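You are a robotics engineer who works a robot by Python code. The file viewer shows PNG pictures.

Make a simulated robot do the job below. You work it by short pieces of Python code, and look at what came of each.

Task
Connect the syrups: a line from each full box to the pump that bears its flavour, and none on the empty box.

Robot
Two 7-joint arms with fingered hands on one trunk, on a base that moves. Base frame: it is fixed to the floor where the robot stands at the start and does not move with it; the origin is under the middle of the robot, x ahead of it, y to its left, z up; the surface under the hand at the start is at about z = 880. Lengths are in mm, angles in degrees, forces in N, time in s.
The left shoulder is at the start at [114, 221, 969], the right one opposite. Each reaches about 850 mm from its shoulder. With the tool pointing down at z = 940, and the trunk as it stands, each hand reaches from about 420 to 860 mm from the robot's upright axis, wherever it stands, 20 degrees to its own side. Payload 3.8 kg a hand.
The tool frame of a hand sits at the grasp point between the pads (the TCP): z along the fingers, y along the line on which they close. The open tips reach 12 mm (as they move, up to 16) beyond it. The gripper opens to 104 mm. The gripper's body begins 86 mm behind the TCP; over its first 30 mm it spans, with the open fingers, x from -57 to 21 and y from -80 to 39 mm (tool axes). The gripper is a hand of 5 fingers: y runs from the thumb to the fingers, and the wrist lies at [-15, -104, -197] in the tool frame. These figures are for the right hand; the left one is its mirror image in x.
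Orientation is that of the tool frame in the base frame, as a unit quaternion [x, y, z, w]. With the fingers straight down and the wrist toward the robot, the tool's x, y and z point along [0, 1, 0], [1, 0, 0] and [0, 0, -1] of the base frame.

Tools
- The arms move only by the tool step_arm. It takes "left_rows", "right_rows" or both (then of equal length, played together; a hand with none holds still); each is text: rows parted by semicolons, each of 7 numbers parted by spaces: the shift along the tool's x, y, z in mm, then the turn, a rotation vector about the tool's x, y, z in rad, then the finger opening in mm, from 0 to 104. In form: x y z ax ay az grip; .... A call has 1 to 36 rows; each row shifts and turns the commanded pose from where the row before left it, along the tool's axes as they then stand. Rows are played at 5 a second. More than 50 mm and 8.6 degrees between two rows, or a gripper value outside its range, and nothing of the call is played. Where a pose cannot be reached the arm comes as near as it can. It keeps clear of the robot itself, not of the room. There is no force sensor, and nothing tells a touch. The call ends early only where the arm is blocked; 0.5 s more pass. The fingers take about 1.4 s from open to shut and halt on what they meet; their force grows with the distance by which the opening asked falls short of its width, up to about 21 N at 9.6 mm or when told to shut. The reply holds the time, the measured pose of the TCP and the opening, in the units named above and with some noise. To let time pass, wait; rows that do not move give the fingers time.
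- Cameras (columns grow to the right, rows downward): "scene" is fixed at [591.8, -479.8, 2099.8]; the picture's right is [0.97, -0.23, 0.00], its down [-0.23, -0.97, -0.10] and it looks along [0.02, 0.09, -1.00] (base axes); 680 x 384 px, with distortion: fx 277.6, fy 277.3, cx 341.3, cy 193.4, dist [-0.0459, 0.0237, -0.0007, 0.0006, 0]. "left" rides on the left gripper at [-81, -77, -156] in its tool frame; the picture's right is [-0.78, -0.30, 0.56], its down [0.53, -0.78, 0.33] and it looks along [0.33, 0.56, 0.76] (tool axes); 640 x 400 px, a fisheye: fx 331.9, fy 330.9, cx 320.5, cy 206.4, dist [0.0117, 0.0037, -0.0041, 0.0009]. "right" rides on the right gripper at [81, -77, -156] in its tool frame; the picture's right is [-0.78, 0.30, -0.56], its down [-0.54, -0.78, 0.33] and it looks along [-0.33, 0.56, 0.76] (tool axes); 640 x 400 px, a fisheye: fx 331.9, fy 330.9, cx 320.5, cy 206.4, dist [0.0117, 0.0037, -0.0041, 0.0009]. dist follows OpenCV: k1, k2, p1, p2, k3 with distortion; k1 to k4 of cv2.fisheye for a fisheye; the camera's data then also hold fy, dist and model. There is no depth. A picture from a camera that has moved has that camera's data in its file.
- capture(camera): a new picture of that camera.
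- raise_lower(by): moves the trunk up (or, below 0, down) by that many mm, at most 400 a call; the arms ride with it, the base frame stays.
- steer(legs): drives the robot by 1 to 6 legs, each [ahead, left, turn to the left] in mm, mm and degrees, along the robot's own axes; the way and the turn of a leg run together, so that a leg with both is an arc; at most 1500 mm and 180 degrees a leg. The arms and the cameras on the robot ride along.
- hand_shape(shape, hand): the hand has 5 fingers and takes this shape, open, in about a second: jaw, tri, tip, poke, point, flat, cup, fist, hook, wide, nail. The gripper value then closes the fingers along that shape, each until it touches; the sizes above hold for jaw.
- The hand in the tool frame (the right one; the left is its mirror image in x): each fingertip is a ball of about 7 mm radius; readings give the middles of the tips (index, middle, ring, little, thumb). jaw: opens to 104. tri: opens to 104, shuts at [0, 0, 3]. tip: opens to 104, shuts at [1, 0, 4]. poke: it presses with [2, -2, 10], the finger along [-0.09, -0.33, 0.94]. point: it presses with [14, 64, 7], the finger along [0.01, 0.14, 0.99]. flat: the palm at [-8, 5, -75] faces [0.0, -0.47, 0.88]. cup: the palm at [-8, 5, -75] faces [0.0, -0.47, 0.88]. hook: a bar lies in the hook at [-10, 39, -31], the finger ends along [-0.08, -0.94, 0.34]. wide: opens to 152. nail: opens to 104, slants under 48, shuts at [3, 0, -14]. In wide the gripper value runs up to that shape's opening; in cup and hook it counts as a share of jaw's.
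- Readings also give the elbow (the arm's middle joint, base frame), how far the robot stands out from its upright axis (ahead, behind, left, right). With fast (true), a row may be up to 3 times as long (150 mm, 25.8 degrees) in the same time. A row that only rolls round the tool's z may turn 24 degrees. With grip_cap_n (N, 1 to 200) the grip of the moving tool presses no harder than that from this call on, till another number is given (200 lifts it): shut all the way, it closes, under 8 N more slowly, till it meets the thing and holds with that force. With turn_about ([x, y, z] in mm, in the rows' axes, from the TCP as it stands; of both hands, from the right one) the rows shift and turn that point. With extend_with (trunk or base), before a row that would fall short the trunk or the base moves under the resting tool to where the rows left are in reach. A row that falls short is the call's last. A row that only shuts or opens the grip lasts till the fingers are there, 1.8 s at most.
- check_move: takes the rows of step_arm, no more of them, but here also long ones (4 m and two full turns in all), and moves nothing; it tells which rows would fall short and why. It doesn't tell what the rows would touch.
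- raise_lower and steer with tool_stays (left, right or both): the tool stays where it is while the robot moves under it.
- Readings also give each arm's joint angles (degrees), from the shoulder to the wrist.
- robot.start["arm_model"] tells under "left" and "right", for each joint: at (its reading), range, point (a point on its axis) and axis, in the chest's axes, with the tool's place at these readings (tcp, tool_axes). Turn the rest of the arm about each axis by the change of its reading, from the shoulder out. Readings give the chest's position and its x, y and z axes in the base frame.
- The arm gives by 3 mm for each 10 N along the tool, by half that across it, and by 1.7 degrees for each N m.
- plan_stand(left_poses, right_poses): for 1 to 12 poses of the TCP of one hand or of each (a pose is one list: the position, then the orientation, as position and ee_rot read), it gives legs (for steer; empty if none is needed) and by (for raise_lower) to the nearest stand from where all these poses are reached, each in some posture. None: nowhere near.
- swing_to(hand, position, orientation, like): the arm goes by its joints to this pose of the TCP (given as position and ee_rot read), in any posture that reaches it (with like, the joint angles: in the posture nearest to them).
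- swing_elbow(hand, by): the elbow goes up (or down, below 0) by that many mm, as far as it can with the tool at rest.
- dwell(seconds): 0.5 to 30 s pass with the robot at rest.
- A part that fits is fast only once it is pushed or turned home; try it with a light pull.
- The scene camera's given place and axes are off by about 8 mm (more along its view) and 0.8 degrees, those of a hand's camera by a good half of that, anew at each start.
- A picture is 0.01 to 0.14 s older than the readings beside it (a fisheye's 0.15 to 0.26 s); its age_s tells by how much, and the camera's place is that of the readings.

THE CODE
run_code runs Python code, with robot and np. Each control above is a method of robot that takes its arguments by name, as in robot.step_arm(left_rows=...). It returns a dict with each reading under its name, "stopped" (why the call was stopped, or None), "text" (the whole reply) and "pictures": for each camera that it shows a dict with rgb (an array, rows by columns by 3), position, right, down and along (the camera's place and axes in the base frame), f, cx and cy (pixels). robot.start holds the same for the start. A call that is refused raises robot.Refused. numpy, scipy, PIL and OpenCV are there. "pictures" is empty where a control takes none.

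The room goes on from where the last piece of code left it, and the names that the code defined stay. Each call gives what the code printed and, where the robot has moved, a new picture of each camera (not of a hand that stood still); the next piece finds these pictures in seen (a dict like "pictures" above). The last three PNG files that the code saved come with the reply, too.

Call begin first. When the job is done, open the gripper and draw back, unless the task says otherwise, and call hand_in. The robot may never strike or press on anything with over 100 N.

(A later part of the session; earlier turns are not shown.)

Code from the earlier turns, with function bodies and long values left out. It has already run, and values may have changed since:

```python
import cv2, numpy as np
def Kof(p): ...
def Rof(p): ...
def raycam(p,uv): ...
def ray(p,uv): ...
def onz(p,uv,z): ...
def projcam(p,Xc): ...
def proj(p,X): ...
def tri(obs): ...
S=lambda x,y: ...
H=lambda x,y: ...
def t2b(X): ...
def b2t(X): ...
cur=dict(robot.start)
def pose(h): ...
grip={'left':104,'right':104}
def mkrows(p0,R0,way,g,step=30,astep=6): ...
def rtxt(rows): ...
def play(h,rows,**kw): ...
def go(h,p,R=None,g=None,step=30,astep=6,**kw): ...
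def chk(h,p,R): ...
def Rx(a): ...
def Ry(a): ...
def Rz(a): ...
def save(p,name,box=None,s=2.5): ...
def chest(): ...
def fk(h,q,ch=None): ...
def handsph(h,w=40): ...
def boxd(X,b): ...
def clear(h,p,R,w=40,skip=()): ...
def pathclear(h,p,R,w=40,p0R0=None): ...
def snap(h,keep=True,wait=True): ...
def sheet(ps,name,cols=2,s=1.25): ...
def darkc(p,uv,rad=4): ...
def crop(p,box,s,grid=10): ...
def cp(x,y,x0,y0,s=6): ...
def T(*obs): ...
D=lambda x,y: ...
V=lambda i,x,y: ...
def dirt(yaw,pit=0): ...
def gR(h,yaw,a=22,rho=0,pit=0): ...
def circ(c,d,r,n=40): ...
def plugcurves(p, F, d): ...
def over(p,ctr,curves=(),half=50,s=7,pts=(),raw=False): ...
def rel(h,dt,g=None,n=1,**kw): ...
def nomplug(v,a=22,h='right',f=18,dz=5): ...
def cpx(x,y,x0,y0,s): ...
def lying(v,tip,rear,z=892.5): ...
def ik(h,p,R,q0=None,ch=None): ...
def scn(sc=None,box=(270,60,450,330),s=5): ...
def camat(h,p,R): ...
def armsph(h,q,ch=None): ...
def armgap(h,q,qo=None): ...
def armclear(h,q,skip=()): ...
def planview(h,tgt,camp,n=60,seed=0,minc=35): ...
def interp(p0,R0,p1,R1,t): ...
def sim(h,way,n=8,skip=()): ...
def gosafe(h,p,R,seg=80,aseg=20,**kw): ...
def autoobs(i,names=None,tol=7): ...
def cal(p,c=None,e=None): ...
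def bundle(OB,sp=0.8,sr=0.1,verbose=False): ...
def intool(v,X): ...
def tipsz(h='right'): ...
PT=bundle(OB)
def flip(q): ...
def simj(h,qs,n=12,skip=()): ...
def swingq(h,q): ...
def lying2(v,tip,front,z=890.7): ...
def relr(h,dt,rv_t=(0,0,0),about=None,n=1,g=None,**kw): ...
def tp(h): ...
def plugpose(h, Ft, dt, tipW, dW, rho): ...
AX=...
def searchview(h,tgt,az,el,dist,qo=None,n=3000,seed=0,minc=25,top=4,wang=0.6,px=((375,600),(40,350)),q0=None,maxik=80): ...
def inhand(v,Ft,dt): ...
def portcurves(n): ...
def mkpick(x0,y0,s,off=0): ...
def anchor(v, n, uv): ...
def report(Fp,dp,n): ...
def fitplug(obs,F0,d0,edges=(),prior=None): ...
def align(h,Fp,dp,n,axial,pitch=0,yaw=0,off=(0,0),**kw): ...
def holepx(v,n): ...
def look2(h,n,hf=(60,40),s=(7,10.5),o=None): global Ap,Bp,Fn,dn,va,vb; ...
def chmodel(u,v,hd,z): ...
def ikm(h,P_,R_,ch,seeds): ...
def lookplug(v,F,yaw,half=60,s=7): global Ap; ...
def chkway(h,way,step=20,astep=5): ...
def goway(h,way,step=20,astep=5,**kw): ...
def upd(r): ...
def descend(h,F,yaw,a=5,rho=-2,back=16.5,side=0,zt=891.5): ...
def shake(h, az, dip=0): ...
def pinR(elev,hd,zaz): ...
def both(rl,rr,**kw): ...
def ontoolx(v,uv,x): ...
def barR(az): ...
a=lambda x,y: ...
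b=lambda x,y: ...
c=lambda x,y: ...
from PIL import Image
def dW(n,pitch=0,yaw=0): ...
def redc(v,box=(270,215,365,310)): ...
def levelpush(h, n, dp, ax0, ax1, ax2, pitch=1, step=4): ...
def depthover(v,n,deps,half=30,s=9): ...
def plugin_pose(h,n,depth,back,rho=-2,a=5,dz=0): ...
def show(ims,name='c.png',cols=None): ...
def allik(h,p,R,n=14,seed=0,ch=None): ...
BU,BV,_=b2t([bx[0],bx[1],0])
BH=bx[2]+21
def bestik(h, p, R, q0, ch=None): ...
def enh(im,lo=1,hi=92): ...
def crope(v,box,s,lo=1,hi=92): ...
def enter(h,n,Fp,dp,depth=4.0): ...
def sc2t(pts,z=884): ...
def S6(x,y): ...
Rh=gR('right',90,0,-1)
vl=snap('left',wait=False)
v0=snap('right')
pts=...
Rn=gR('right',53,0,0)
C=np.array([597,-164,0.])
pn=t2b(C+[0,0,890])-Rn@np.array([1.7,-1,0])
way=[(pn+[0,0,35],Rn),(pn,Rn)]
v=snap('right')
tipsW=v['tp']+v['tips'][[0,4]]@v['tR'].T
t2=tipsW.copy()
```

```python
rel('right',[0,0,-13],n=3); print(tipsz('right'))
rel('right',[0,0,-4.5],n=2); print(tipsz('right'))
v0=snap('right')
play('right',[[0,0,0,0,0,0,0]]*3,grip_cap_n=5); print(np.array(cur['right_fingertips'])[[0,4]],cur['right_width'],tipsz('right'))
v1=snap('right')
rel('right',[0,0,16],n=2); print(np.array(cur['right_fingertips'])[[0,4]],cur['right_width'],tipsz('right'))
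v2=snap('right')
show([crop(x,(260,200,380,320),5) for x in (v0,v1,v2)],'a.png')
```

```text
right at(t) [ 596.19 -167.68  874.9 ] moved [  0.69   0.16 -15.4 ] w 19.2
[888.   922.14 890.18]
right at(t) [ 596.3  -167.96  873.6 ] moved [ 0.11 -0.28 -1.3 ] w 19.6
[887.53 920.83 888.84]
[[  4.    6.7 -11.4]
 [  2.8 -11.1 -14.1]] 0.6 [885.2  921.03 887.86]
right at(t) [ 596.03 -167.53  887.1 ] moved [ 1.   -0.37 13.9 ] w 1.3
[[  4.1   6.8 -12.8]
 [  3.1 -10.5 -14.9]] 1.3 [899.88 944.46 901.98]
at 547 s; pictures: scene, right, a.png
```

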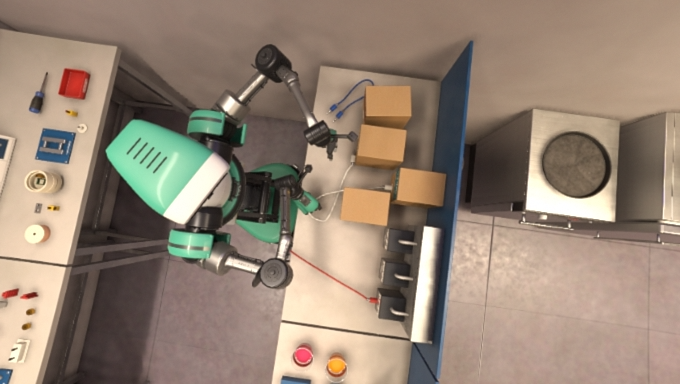

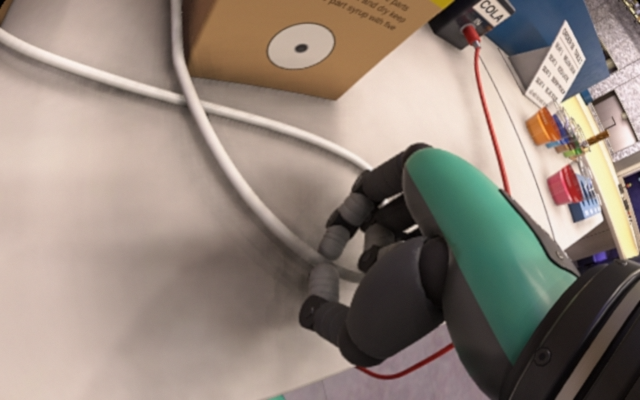

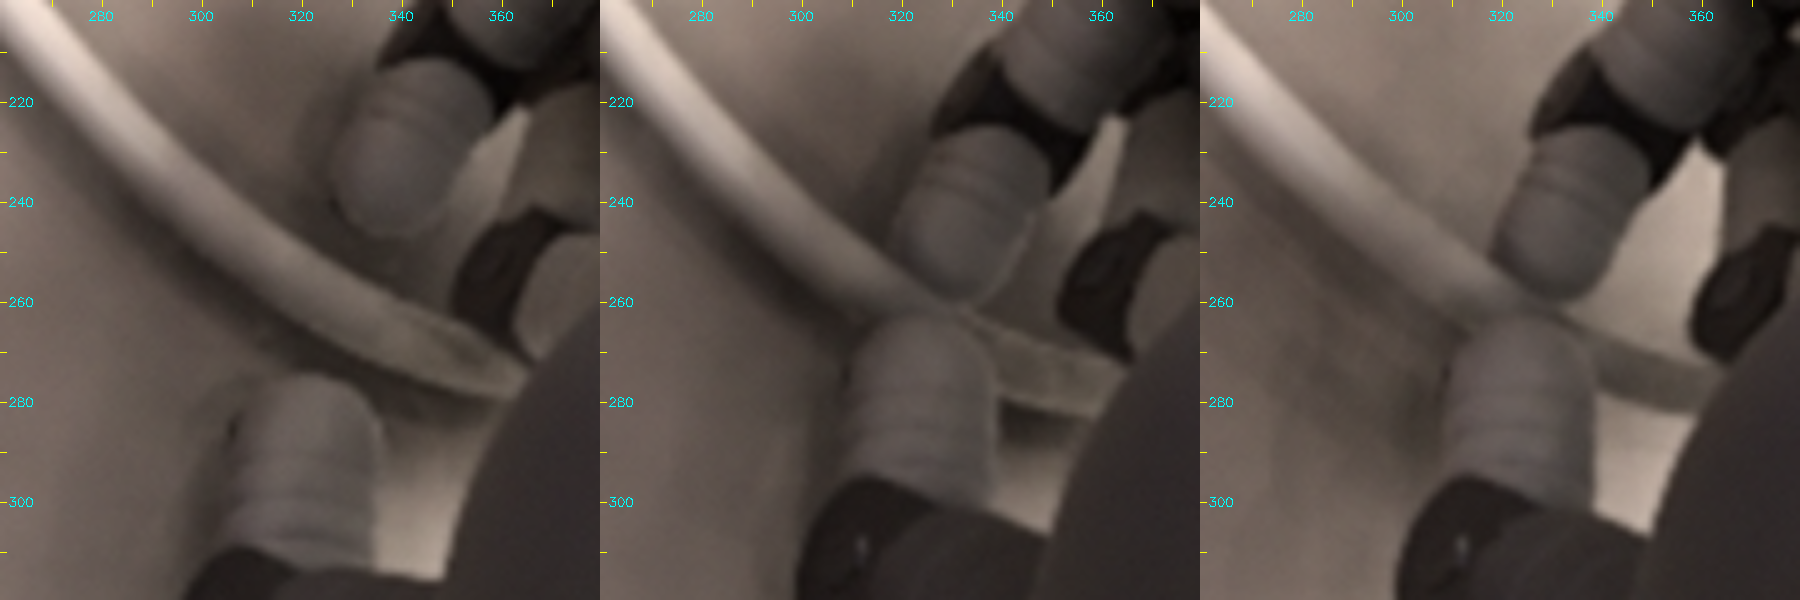

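```python
rel('right',[10,5,60],n=5); v1=snap('right')
upd(robot.dwell(seconds=12)); v2=snap('right',wait=False); vl=snap('left',wait=False)
print(np.array(cur['right_fingertips'])[[0,4]],cur['right_width'])
show([crop(x,(260,200,380,320),5) for x in (v1,v2)]+[crop(vl,(340,130,610,400),600/270)],'a.png')
```

```text
right at(t) [ 606.29 -162.73  948.2 ] moved [10.23  4.89 61.3 ] w 1.3
[[  4.1   6.8 -12.8]
 [  3.1 -10.5 -14.9]] 1.3
at 561 s; pictures: scene, right, a.png
```

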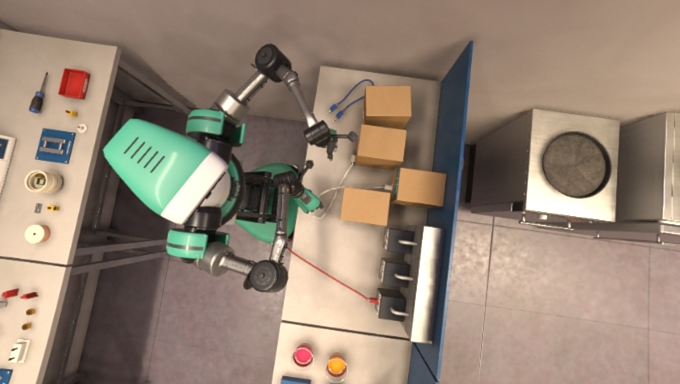

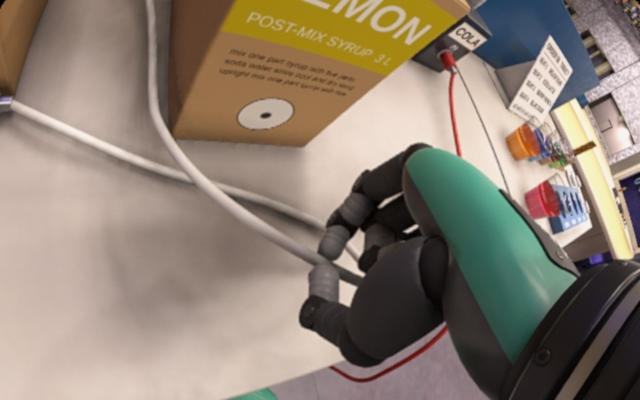

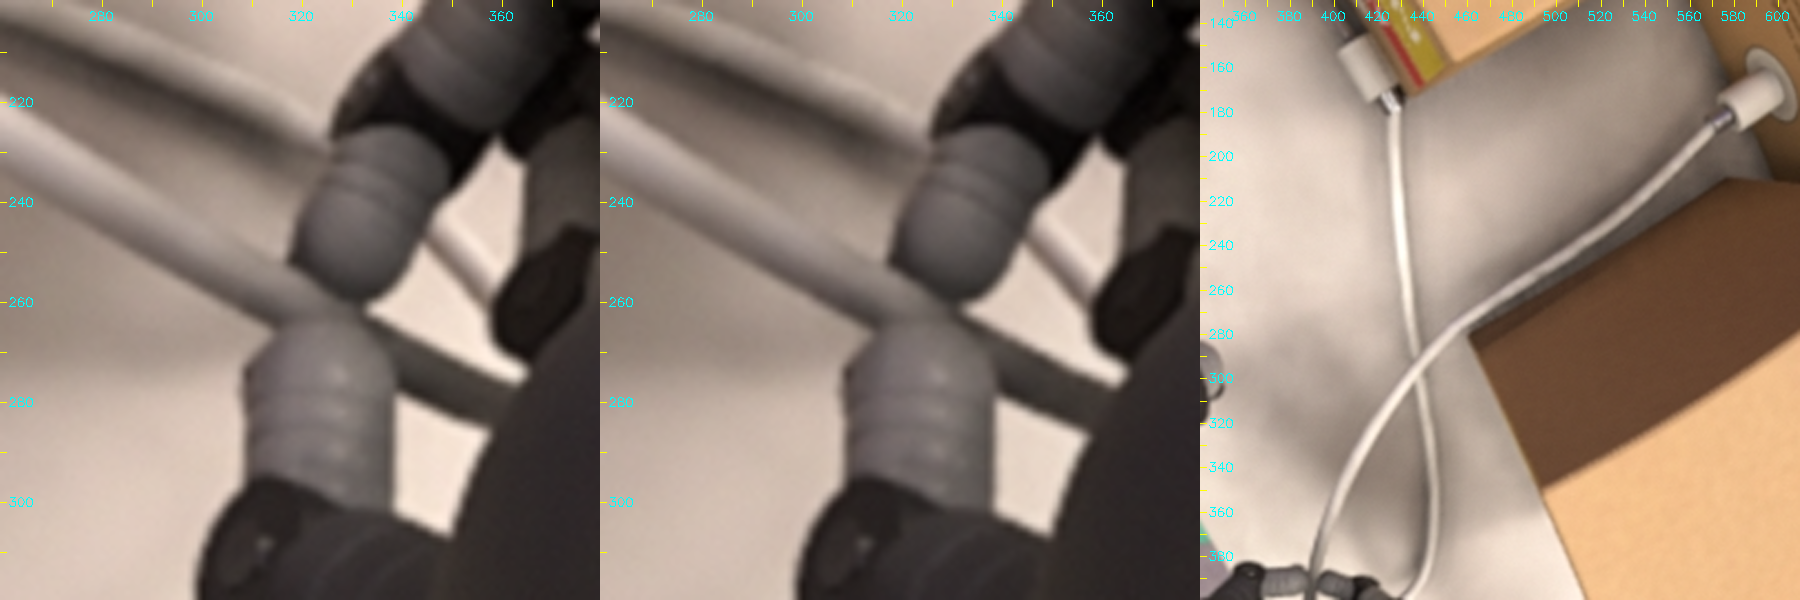

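```python
way=[(t2b([632,-225,958]),gR('right',58,0,0)),(t2b([645,-275,962]),gR('right',68,0,0))]
sim('right',way)
goway('right',way,step=9,astep=4,grip_cap_n=3); print(np.array(cur['right_fingertips'])[[0,4]],cur['right_width'])
v=snap('right'); vl=snap('left',wait=False); Image.fromarray(np.vstack([v['rgb'],vl['rgb']])).resize((1120,1400),Image.LANCZOS).save('a.png')
```

```text
to [ 632. -225.  958.] ikerr 0.0 gap 49 (np.float64(33.9), 'lemon') elbow vmax -438 q [ 119.   29. -107.  123.   71.  -96.  125.]
to [ 645. -275.  962.] ikerr 0.0 gap 86 (np.float64(33.9), 'lemon') elbow vmax -509 q [ 121.   43. -110.  129.   65.  -88.  109.]
right at [ 642.93 -274.1   960.4 ] err [-2.07  0.9  -1.6 ] ang 0.12 elbow [ 470.01 -563.92 1232.2 ] q [120.8, 43.2, -110.4, 129.0, 64.8, -87.7, 109.5]
[[  4.6   3.5 -14.1]
 [  2.8  -9.  -15.7]] 0.1
at 565 s; pictures: scene, right, a.png
```

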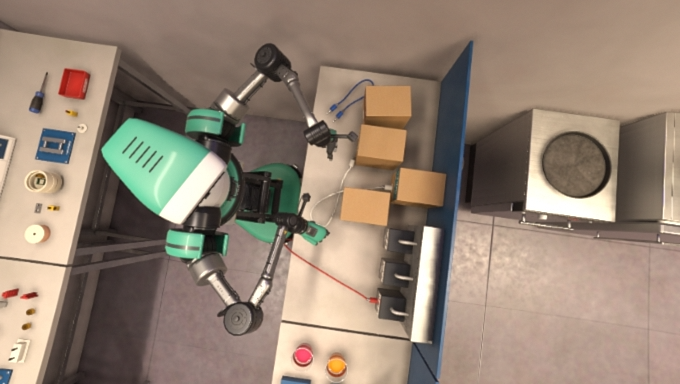

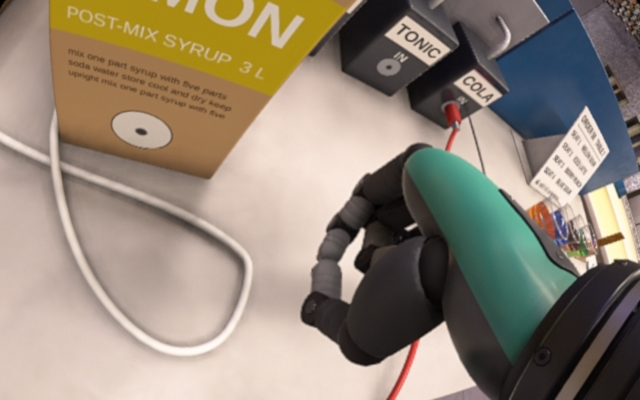

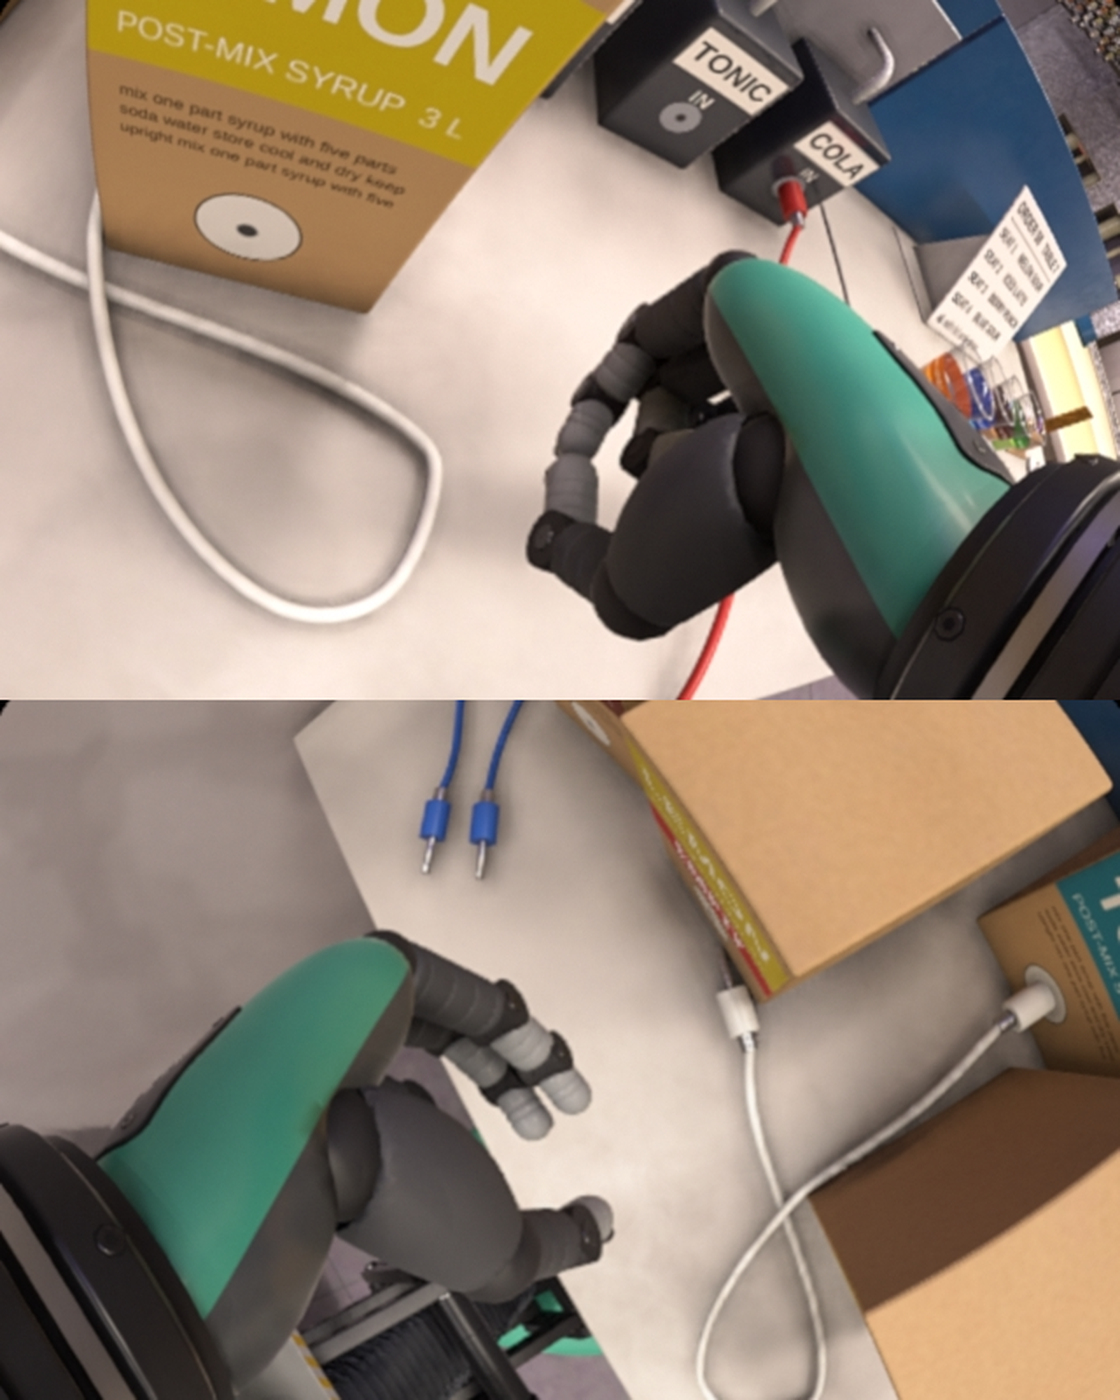

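```python
pts=np.array([(97,290),(110,385),(150,480),(210,560),(290,610),(350,608),(410,560),(432,500),(432,452),(400,422),(320,378),(200,328)])/1.75-.2
L=b2t(onz(cal(v),pts,883.5)); print(np.c_[L[:,:2],np.r_[0,np.cumsum(np.linalg.norm(np.diff(L,axis=0),axis=1))]].round())
print(b2t(onz(cal(vl),[(429,198),(421,166),(446,289)],886)).round())
qR=np.array(cur['right_joint angles'])
def nailpose(h,P,hd,z=874,a=0,rho=0):
    R=gR(h,hd,a,rho); s=1 if h=='right' else -1
    return t2b([P[0],P[1],z+14])-R@np.array([3*s,-1.5,-14]),R
for nm,P,hd,z,q0 in (('A0',(655,-262),180,874,[90,20,-60,90,-40,90,120]),('A1',(690,-300),130,1150,[90,20,-60,90,-40,90,100]),('A2',(580,-320),95,874,[90,10,-90,80,-70,90,50]),
                     ('B0',(655,-262),0,874,[90,10,-110,70,-110,100,-15]),('B1',(690,-300),-50,1150,[90,10,-110,70,-110,100,-60]),('B2',(580,-320),-85,874,[90,10,-110,70,-110,100,-100])):
    p,R=nailpose('left',P,hd,z); q,e,el=bestik('left',p,R,q0); print(nm,q.round(),'%.1f'%e,el.round(),armclear('left',q,('table',)))
```

```text
[[ 702. -104.    0.]
 [ 665. -121.   41.]
 [ 633. -145.   81.]
 [ 607. -171.  118.]
 [ 592. -203.  153.]
 [ 595. -227.  177.]
 [ 616. -252.  210.]
 [ 642. -260.  238.]
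 [ 663. -259.  259.]
 [ 674. -244.  278.]
 [ 687. -206.  317.]
 [ 697. -152.  372.]]
[[ 737.    2.  886.]
 [ 748.   39.  886.]
 [ 704. -104.  886.]]
A0 [ 88.  20. -91.  88. -82.  52. 151.] 0.0 [ 522.  132. 1103.] (np.float64(-5.0), 'lemon')
A1 [119. -23. -94.  11. -36. 109.  87.] 18.0 [ 486.  -80. 1242.] (np.float64(87.0), 'lemon')
A2 [  95.  -17. -103.   48.  -50.   94.   66.] 0.0 [ 515.  -53. 1130.] (np.float64(47.9), 'lemon')
B0 [ 104.  -23. -116.   53.  -80.  106.  -20.] 0.0 [ 503.  -79. 1165.] (np.float64(47.0), 'lemon')
B1 [ 141.  -19. -110.   55.  -74.   99.  -77.] 0.0 [ 447.  -62. 1325.] (np.float64(84.3), 'lemon')
B2 [ 101.   -6. -105.  101. -124.   90.  -65.] 0.0 [ 531.    2. 1157.] (np.float64(104.8), 'lemon')
at 565 s; pictures: none, as the robot has not moved
```

```python
for z in (1040,1148,1200,1260):
    ch=chmodel(BU,BV+4,BH,z); print(z)
    for nm,P,hd,zz,q0 in (('B0',(648,-260),-5,874,[100,-10,-110,55,-90,100,-20]),('B1',(600,-200),-50,1150,[120,0,-110,70,-90,100,-60]),('B1b',(665,-275),-90,1130,[120,0,-110,70,-110,100,-80]),('B2',(578,-320),-90,874,[100,0,-105,100,-120,90,-65])):
        p,R=nailpose('left',P,hd,zz); q,e,el=bestik('left',p,R,q0,ch); print('  ',nm,q.round(),'%.1f'%e,el.round())
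FtR=np.array([16.8,-1.3,2.6]); dtR=np.array([1,0,0.075]); dtR/=np.linalg.norm(dtR)
for z in (1000,1040,1080):
    ch=chmodel(BU,BV+4,BH,z); print(z)
    for n in ('pt','pl'):
        for rho in (-2,25,35):
            p,R=plugpose('right',FtR,dtR,PT[n]+30*AX[n],AX[n],rho); q,e,el=bestik('right',p,R,[125,20,-110,55,72,-100,110],ch); print('  ',n,rho,q.round(),'%.1f'%e,el.round(),clear('right',p,R,17,skip=('pumps','table')))
```

```text
1040
   B0 [ 141.  -20. -117.   71.  -57.  104.  -21.] 0.0 [ 512.  -65. 1166.]
   B1 [164.   6. -92.  85. -68. 115. -70.] 0.0 [ 442.   62. 1275.]
   B1b [ 150.    4.  -85.   80.  -85.   96. -105.] 0.0 [ 496.   51. 1230.]
   B2 [ 131.   -4.  -96.  109. -104.   89.  -67.] 0.0 [ 549.   10. 1145.]
1148
   B0 [ 109.  -22. -118.   60.  -77.  103.  -21.] 0.0 [ 504.  -73. 1179.]
   B1 [ 152.    7. -104.   97.  -70.   99.  -62.] 0.0 [ 423.   64. 1373.]
   B1b [133.   6. -94.  89. -93.  85. -98.] 0.0 [ 487.   63. 1305.]
   B2 [ 101.   -4. -103.  103. -126.   88.  -69.] 0.0 [ 533.   13. 1149.]
1200
   B0 [  94.  -23. -115.   51.  -90.  104.  -23.] 0.0 [ 492.  -77. 1176.]
   B1 [ 146.    5. -109.  101.  -73.   93.  -58.] 0.0 [ 425.   58. 1416.]
   B1b [ 121.    7.  -93.   92. -102.   85.  -95.] 0.0 [ 496.   65. 1320.]
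   B2 [  89.   -3. -105.   98. -136.   87.  -72.] 0.0 [ 518.   14. 1152.]
1260
   B0 [  68.  -23.  -90.   39. -132.  109.  -33.] 4.1 [ 452.  -82. 1149.]
   B1 [ 138.    3. -114.  103.  -78.   87.  -53.] 0.0 [ 431.   47. 1459.]
   B1b [ 112.    7.  -98.   93. -108.   81.  -92.] 0.0 [ 494.   64. 1352.]
   B2 [  82.   -6. -112.   91. -139.   79.  -70.] 0.0 [ 498.    4. 1191.]
1000
   pt -2 [ 138.   14. -124.   50.   90. -104.  116.] 0.0 [ 570. -430. 1106.] [(np.float64(19.2), 'panel', 20), (np.float64(21.1), 't1', 20)]
   pt 25 [ 139.   25. -120.   50.  108.  -95.  112.] 0.0 [ 555. -483. 1106.] [(np.float64(17.0), 't2', 20), (np.float64(20.0), 'panel', 20)]
   pt 35 [ 134.   31. -109.   49.  106.  -96.  110.] 0.0 [ 554. -507. 1085.] [(np.float64(20.3), 'panel', 20), (np.float64(20.5), 't2', 20)]
   pl -2 [ 128.  -11. -119.   18.   88. -110.  111.] 0.0 [ 577. -299. 1060.] [(np.float64(-50.4), 'lemon', 17), (np.float64(18.9), 'panel', 20)]
   pl 25 [ 137.    9. -120.   42.  114.  -97.  120.] 0.0 [ 573. -401. 1106.] [(np.float64(14.2), 'lemon', 12), (np.float64(17.4), 't1', 20)]
   pl 35 [ 134.   17. -109.   47.  111.  -95.  122.] 0.1 [ 574. -438. 1093.] [(np.float64(19.3), 'panel', 20), (np.float64(21.0), 't1', 20)]
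1040
   pt -2 [ 129.   13. -123.   46.   87. -101.  116.] 0.0 [ 567. -422. 1121.] [(np.float64(19.2), 'panel', 20), (np.float64(21.1), 't1', 20)]
   pt 25 [ 127.   26. -110.   47.   98.  -95.  112.] 0.0 [ 555. -483. 1113.] [(np.float64(17.0), 't2', 20), (np.float64(20.0), 'panel', 20)]
   pt 35 [ 125.   30. -105.   47.  103.  -93.  110.] 0.0 [ 550. -501. 1103.] [(np.float64(20.3), 'panel', 20), (np.float64(20.5), 't2', 20)]
   pl -2 [ 116.  -14.  -93.   11.   58. -109.  109.] 3.4 [ 563. -284. 1071.] [(np.float64(-50.4), 'lemon', 17), (np.float64(18.9), 'panel', 20)]
   pl 25 [ 129.    8. -119.   39.  111.  -94.  119.] 0.0 [ 569. -394. 1123.] [(np.float64(14.2), 'lemon', 12), (np.float64(17.4), 't1', 20)]
   pl 35 [ 126.   15. -111.   44.  110.  -91.  120.] 0.0 [ 568. -430. 1115.] [(np.float64(19.3), 'panel', 20), (np.float64(21.0), 't1', 20)]
1080
   pt -2 [ 119.   10. -121.   39.   84.  -98.  115.] 0.0 [ 562. -409. 1132.] [(np.float64(19.2), 'panel', 20), (np.float64(21.1), 't1', 20)]
   pt 25 [ 120.   23. -115.   42.  101.  -90.  110.] 0.0 [ 549. -469. 1139.] [(np.float64(17.0), 't2', 20), (np.float64(20.0), 'panel', 20)]
   pt 35 [ 115.   27. -101.   42.   98.  -91.  108.] 0.0 [ 546. -490. 1118.] [(np.float64(20.3), 'panel', 20), (np.float64(20.5), 't2', 20)]
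   pl -2 [ 108.  -13.  -90.   11.   54. -104.  111.] 9.7 [ 551. -285. 1093.] [(np.float64(-50.4), 'lemon', 17), (np.float64(18.9), 'panel', 20)]
   pl 25 [ 119.    5. -118.   32.  108.  -92.  117.] 0.0 [ 562. -379. 1135.] [(np.float64(14.2), 'lemon', 12), (np.float64(17.4), 't1', 20)]
   pl 35 [ 115.   13. -102.   38.  101.  -91.  118.] 0.0 [ 563. -419. 1122.] [(np.float64(19.3), 'panel', 20), (np.float64(21.0), 't1', 20)]
at 565 s; pictures: none, as the robot has not moved
```

```python
way=[(t2b([700,-400,1000]),gR('right',55,0,0)),(t2b([770,-560,1000]),gR('right',15,5,0))]
sim('right',way); goway('right',way,step=25)
upd(robot.hand_shape(shape='tri',hand='right')); grip['right']=104; play('right',[[0,0,0,0,0,0,40]],grip_cap_n=11)
upd(robot.hand_shape(shape='nail',hand='left')); grip['left']=104; play('left',[[0,0,0,0,0,0,20]],grip_cap_n=11)
print(np.array(cur['left_fingertips']))
p,R=nailpose('left',(648,-260),-5,895)
way=[(t2b([610,-100,1100]),gR('left',-5,0,12)),(t2b([625,-240,1010]),R),(p,R)]
sim('left',way); print(chkway('left',way))
```

```text
to [ 700. -400. 1000.] ikerr 0.0 gap 143 (np.float64(63.2), 'lemon') elbow vmax -573 q [ 125.   59. -112.  120.   66.  -88.   97.]
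to [ 770. -560. 1000.] ikerr 0.0 gap 264 (np.float64(95.9), 'lemon') elbow vmax -618 q [ 122.   58. -114.   93.   66.  -93.  109.]
right at [ 768.82 -561.04 1000.6 ] err [-1.18 -1.04  0.6 ] ang 0.17 elbow [ 418.08 -620.06 1206.9 ] q [123.3, 59.0, -113.7, 93.6, 66.0, -94.5, 108.8]
[[ -2.9  18.1 -13.5]
 [  8.6  -4.  -47.2]
 [ 24.3  -6.9 -55. ]
 [ 36.1  -8.2 -61.7]
 [ -2.6 -18.5 -16. ]]
to [ 610. -100. 1100.] ikerr 0.0 gap 242 (np.float64(86.5), 'empty') elbow vmax 253 q [133.  23. -99. 101. -67. 113. -23.]
to [ 625. -240. 1010.] ikerr 0.0 gap 57 (np.float64(69.9), 'lemon') elbow vmax 128 q [ 125.  -13. -107.   71.  -69.  113.  -20.]
to [ 645.14 -258.24  895.  ] ikerr 0.0 gap 49 (np.float64(2.0), 'table') elbow vmax -38 q [ 112.  -21. -117.   61.  -75.  104.  -21.]
True
at 575 s; pictures: scene, right, left
```

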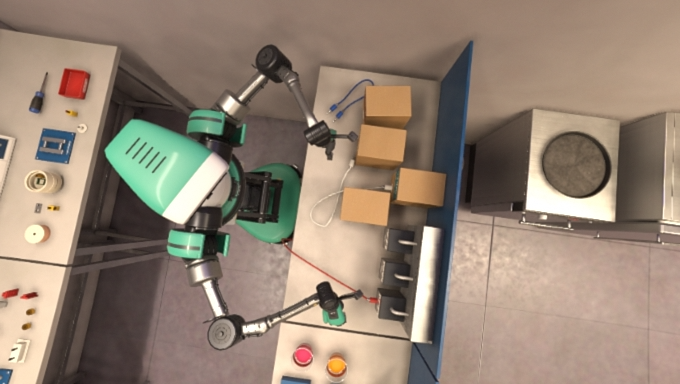

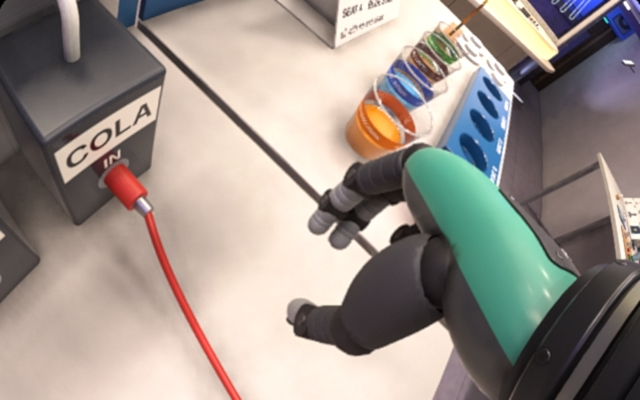

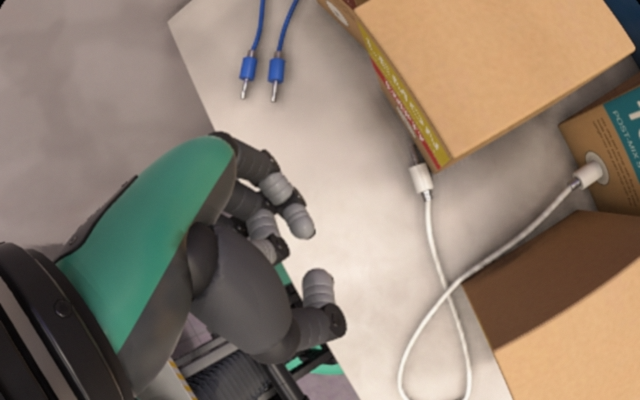

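```python
goway('left',way,step=22,astep=5)
v=snap('left')
tipsW=v['tp']+v['tips'][[0,4]]@v['tR'].T; print(b2t(tipsW)); t2=tipsW.copy(); t2[:,2]=883.5
show([over(v,(330,260),half=70,s=6,pts=np.r_[t2,[t2.mean(0)]])],'a.png')
```

```text
left at [ 645.17 -259.85  892.9 ] err [ 0.03 -1.61 -2.1 ] ang 0.43 elbow [ 520.    -52.64 1141.7 ] q [99.1, -17.1, -101.3, 60.9, -95.6, 115.2, -20.1]
[[ 649.78 -242.13  905.68]
 [ 646.37 -278.55  908.41]]
crop origin 260 190 scale 6
at 580 s; pictures: scene, left, a.png
```

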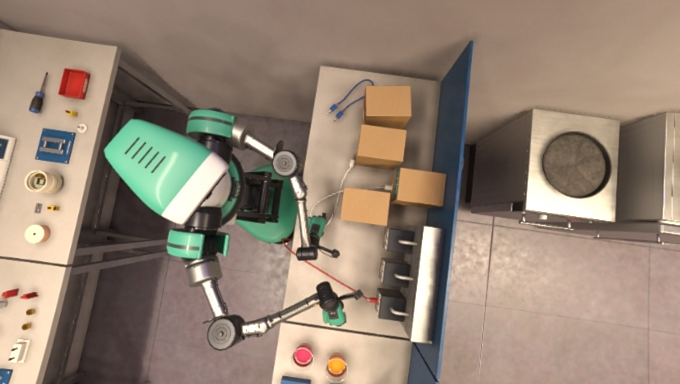

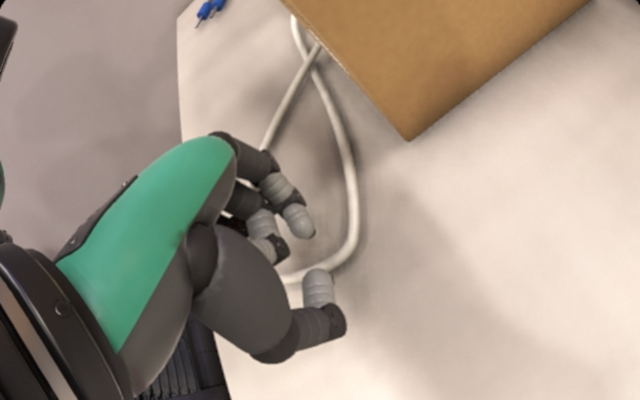

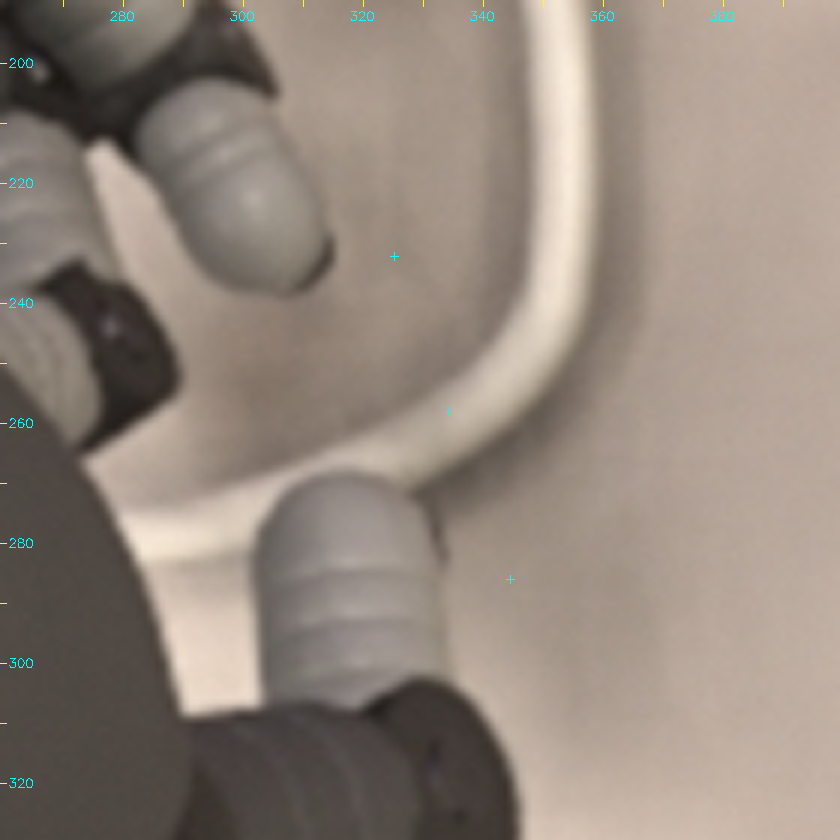

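```python
rel('left',[-3,0,-16],n=3); print(tipsz('left'))
rel('left',[0,0,-6],n=2); print(tipsz('left'))
v0=snap('left')
play('left',[[0,0,0,0,0,0,0]]*3,grip_cap_n=6); print(np.array(cur['left_fingertips'])[[0,4]],cur['left_width'],tipsz('left'))
v1=snap('left')
rel('left',[0,0,26],n=3); print(np.array(cur['left_fingertips'])[[0,4]],cur['left_width'],tipsz('left'))
v2=snap('left')
show([crop(x,(260,195,380,315),5) for x in (v0,v1,v2)],'a.png')
```

```text
left at(t) [ 643.49 -261.03  877.1 ] moved [ -1.85  -1.03 -15.2 ] w 20.4
[890.46 924.31 893.25]
left at(t) [ 641.9  -260.25  872.7 ] moved [-1.59  0.78 -4.4 ] w 20.7
[886.12 919.93 888.78]
[[ -4.2   6.8 -13.9]
 [ -3.1 -11.6 -14.9]] 2.1 [887.77 926.21 888.87]
left at(t) [ 642.06 -260.94  897.  ] moved [ 0.45 -2.29 23.1 ] w 1.5
[[ -4.8   6.3 -11.9]
 [ -3.1 -11.6 -14.9]] 1.5 [908.87 955.32 911.95]
at 586 s; pictures: scene, left, a.png
```

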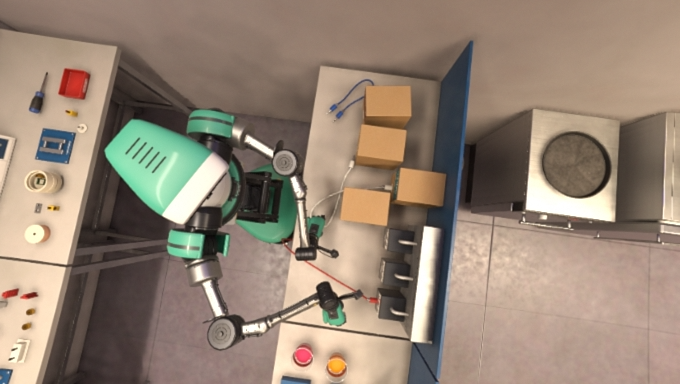

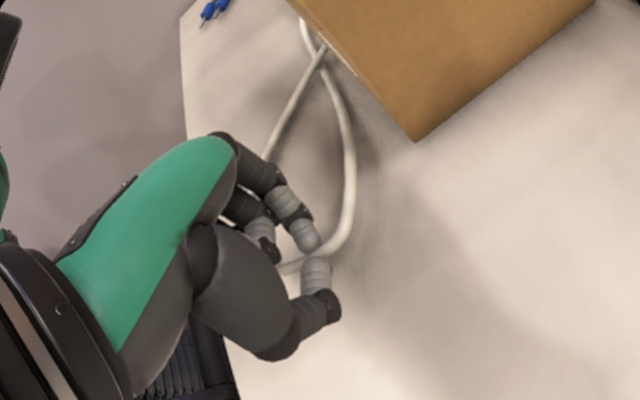

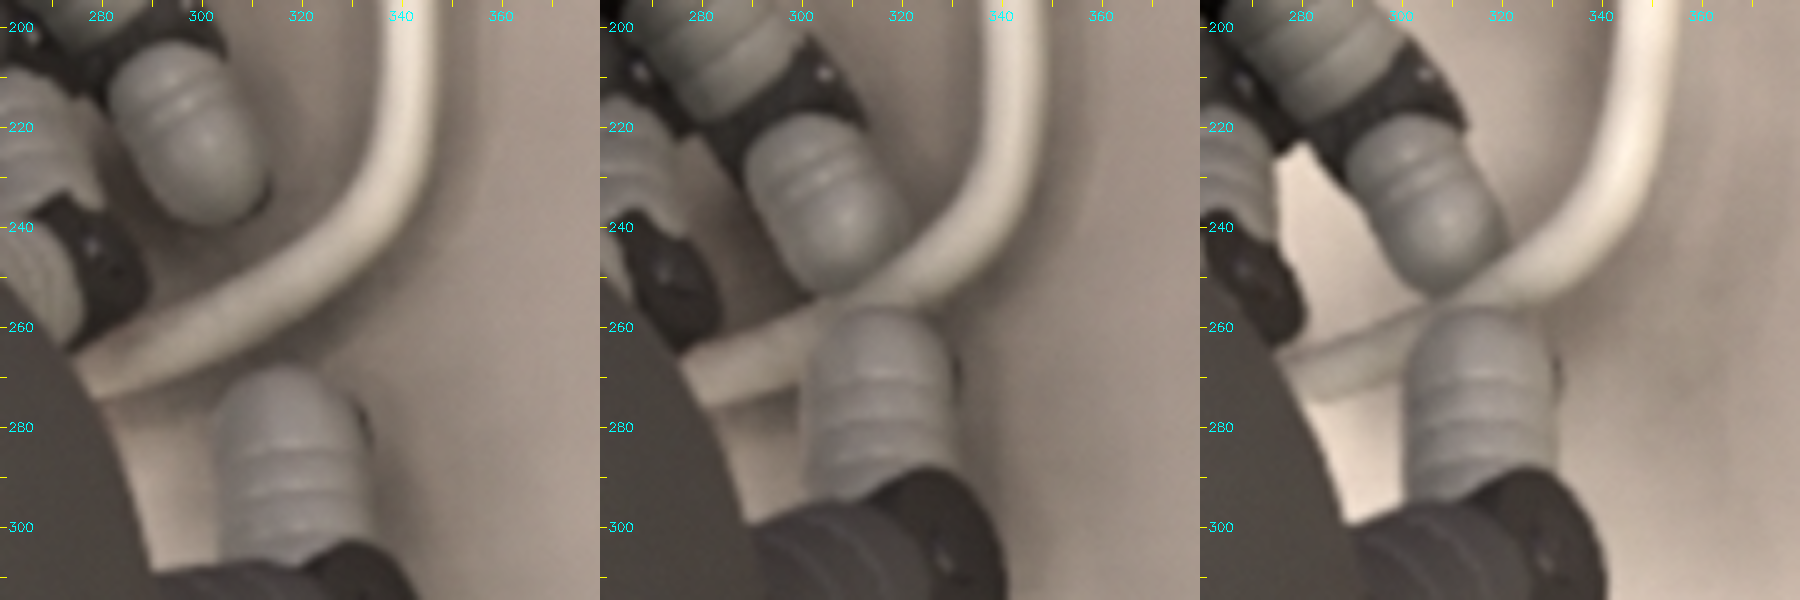

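```python
way=[nailpose('left',(615,-258),-15,970),nailpose('left',(590,-228),-30,1080)]
sim('left',way); goway('left',way,step=12,astep=4)
v=snap('left'); Image.fromarray(v['rgb']).resize((1280,800),Image.LANCZOS).save('a.png'); sc=scn(box=(280,130,420,290),s=6)
```

```text
to [ 612.49 -255.77  970.  ] ikerr 0.0 gap 61 (np.float64(13.3), 'table') elbow vmax -33 q [ 116.  -13. -103.   77.  -82.  113.  -22.]
to [ 588.15 -225.2  1080.  ] ikerr 0.0 gap 58 (np.float64(76.1), 'lemon') elbow vmax 18 q [133.  -3. -97.  91. -75. 113. -35.]
left at [ 587.98 -226.1  1082.3 ] err [-0.17 -0.9   2.3 ] ang 0.07 elbow [ 489.32   17.52 1297.7 ] q [131.0, -2.3, -95.3, 91.0, -77.3, 115.2, -34.4]
at 590 s; pictures: scene, left, a.png, s.png
```

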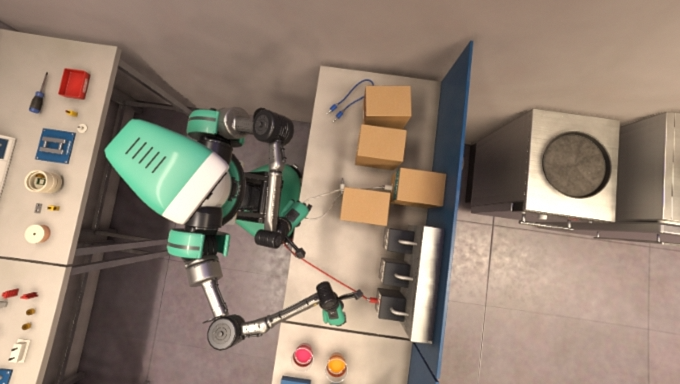

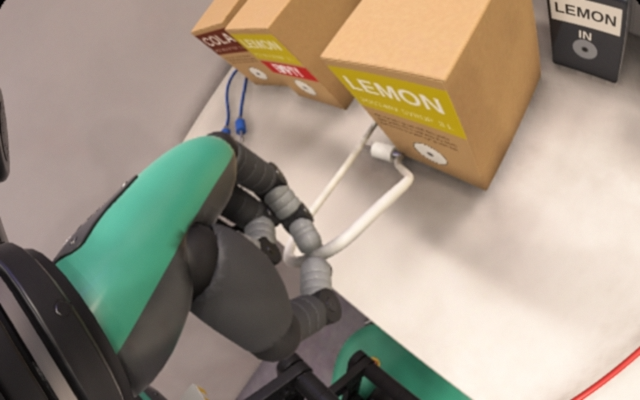

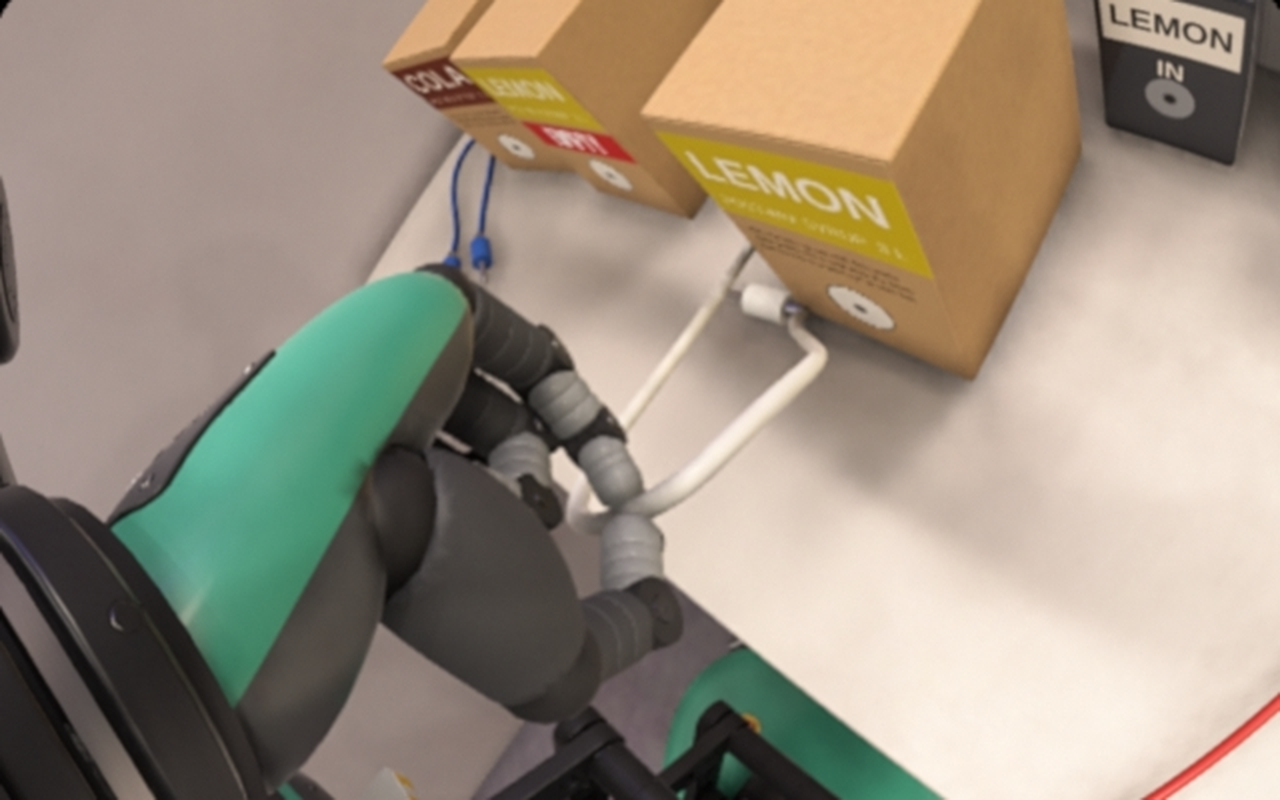

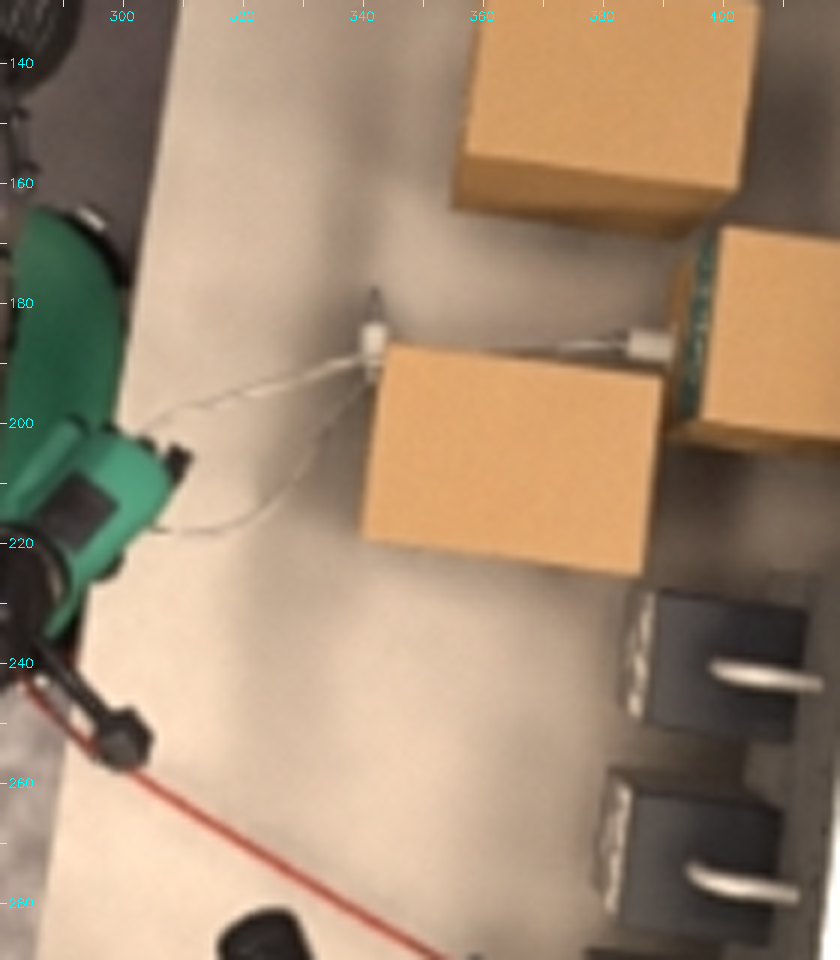

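```python
way=[nailpose('left',(625,-185),-48,1150),nailpose('left',(648,-190),-72,1172),nailpose('left',(668,-240),-100,1155)]
sim('left',way); goway('left',way[:2],step=12,astep=4)
v=snap('left'); i1=v['rgb']
goway('left',way[2:],step=10,astep=4)
upd(robot.dwell(seconds=1))
v=snap('left'); Image.fromarray(np.vstack([i1,v['rgb']])).resize((1120,1400),Image.LANCZOS).save('a.png'); sc=scn(box=(280,130,420,290),s=6)
```

```text
to [ 624.11 -181.77 1150.  ] ikerr 0.0 gap 92 (np.float64(96.3), 'lemon') elbow vmax 82 q [138.  10. -94.  95. -83. 110. -61.]
to [ 648.5  -186.68 1172.  ] ikerr 0.0 gap 146 (np.float64(98.8), 'lemon') elbow vmax 113 q [136.  16. -91.  97. -89. 100. -86.]
to [ 670.   -237.31 1155.  ] ikerr 0.0 gap 143 (np.float64(77.5), 'lemon') elbow vmax 113 q [ 130.   16.  -88.   94.  -93.   84. -110.]
left at [ 647.96 -185.62 1170.4 ] err [-0.54  1.06 -1.6 ] ang 0.35 elbow [ 455.55  113.6  1340.6 ] q [141.9, 16.5, -96.3, 97.4, -84.7, 94.9, -85.8]
left at [ 668.51 -237.5  1156.7 ] err [-1.48 -0.19  1.7 ] ang 0.14 elbow [ 477.85  106.84 1319.  ] q [135.5, 15.6, -94.0, 94.4, -88.5, 79.7, -110.0]
at 598 s; pictures: scene, left, a.png, s.png
```

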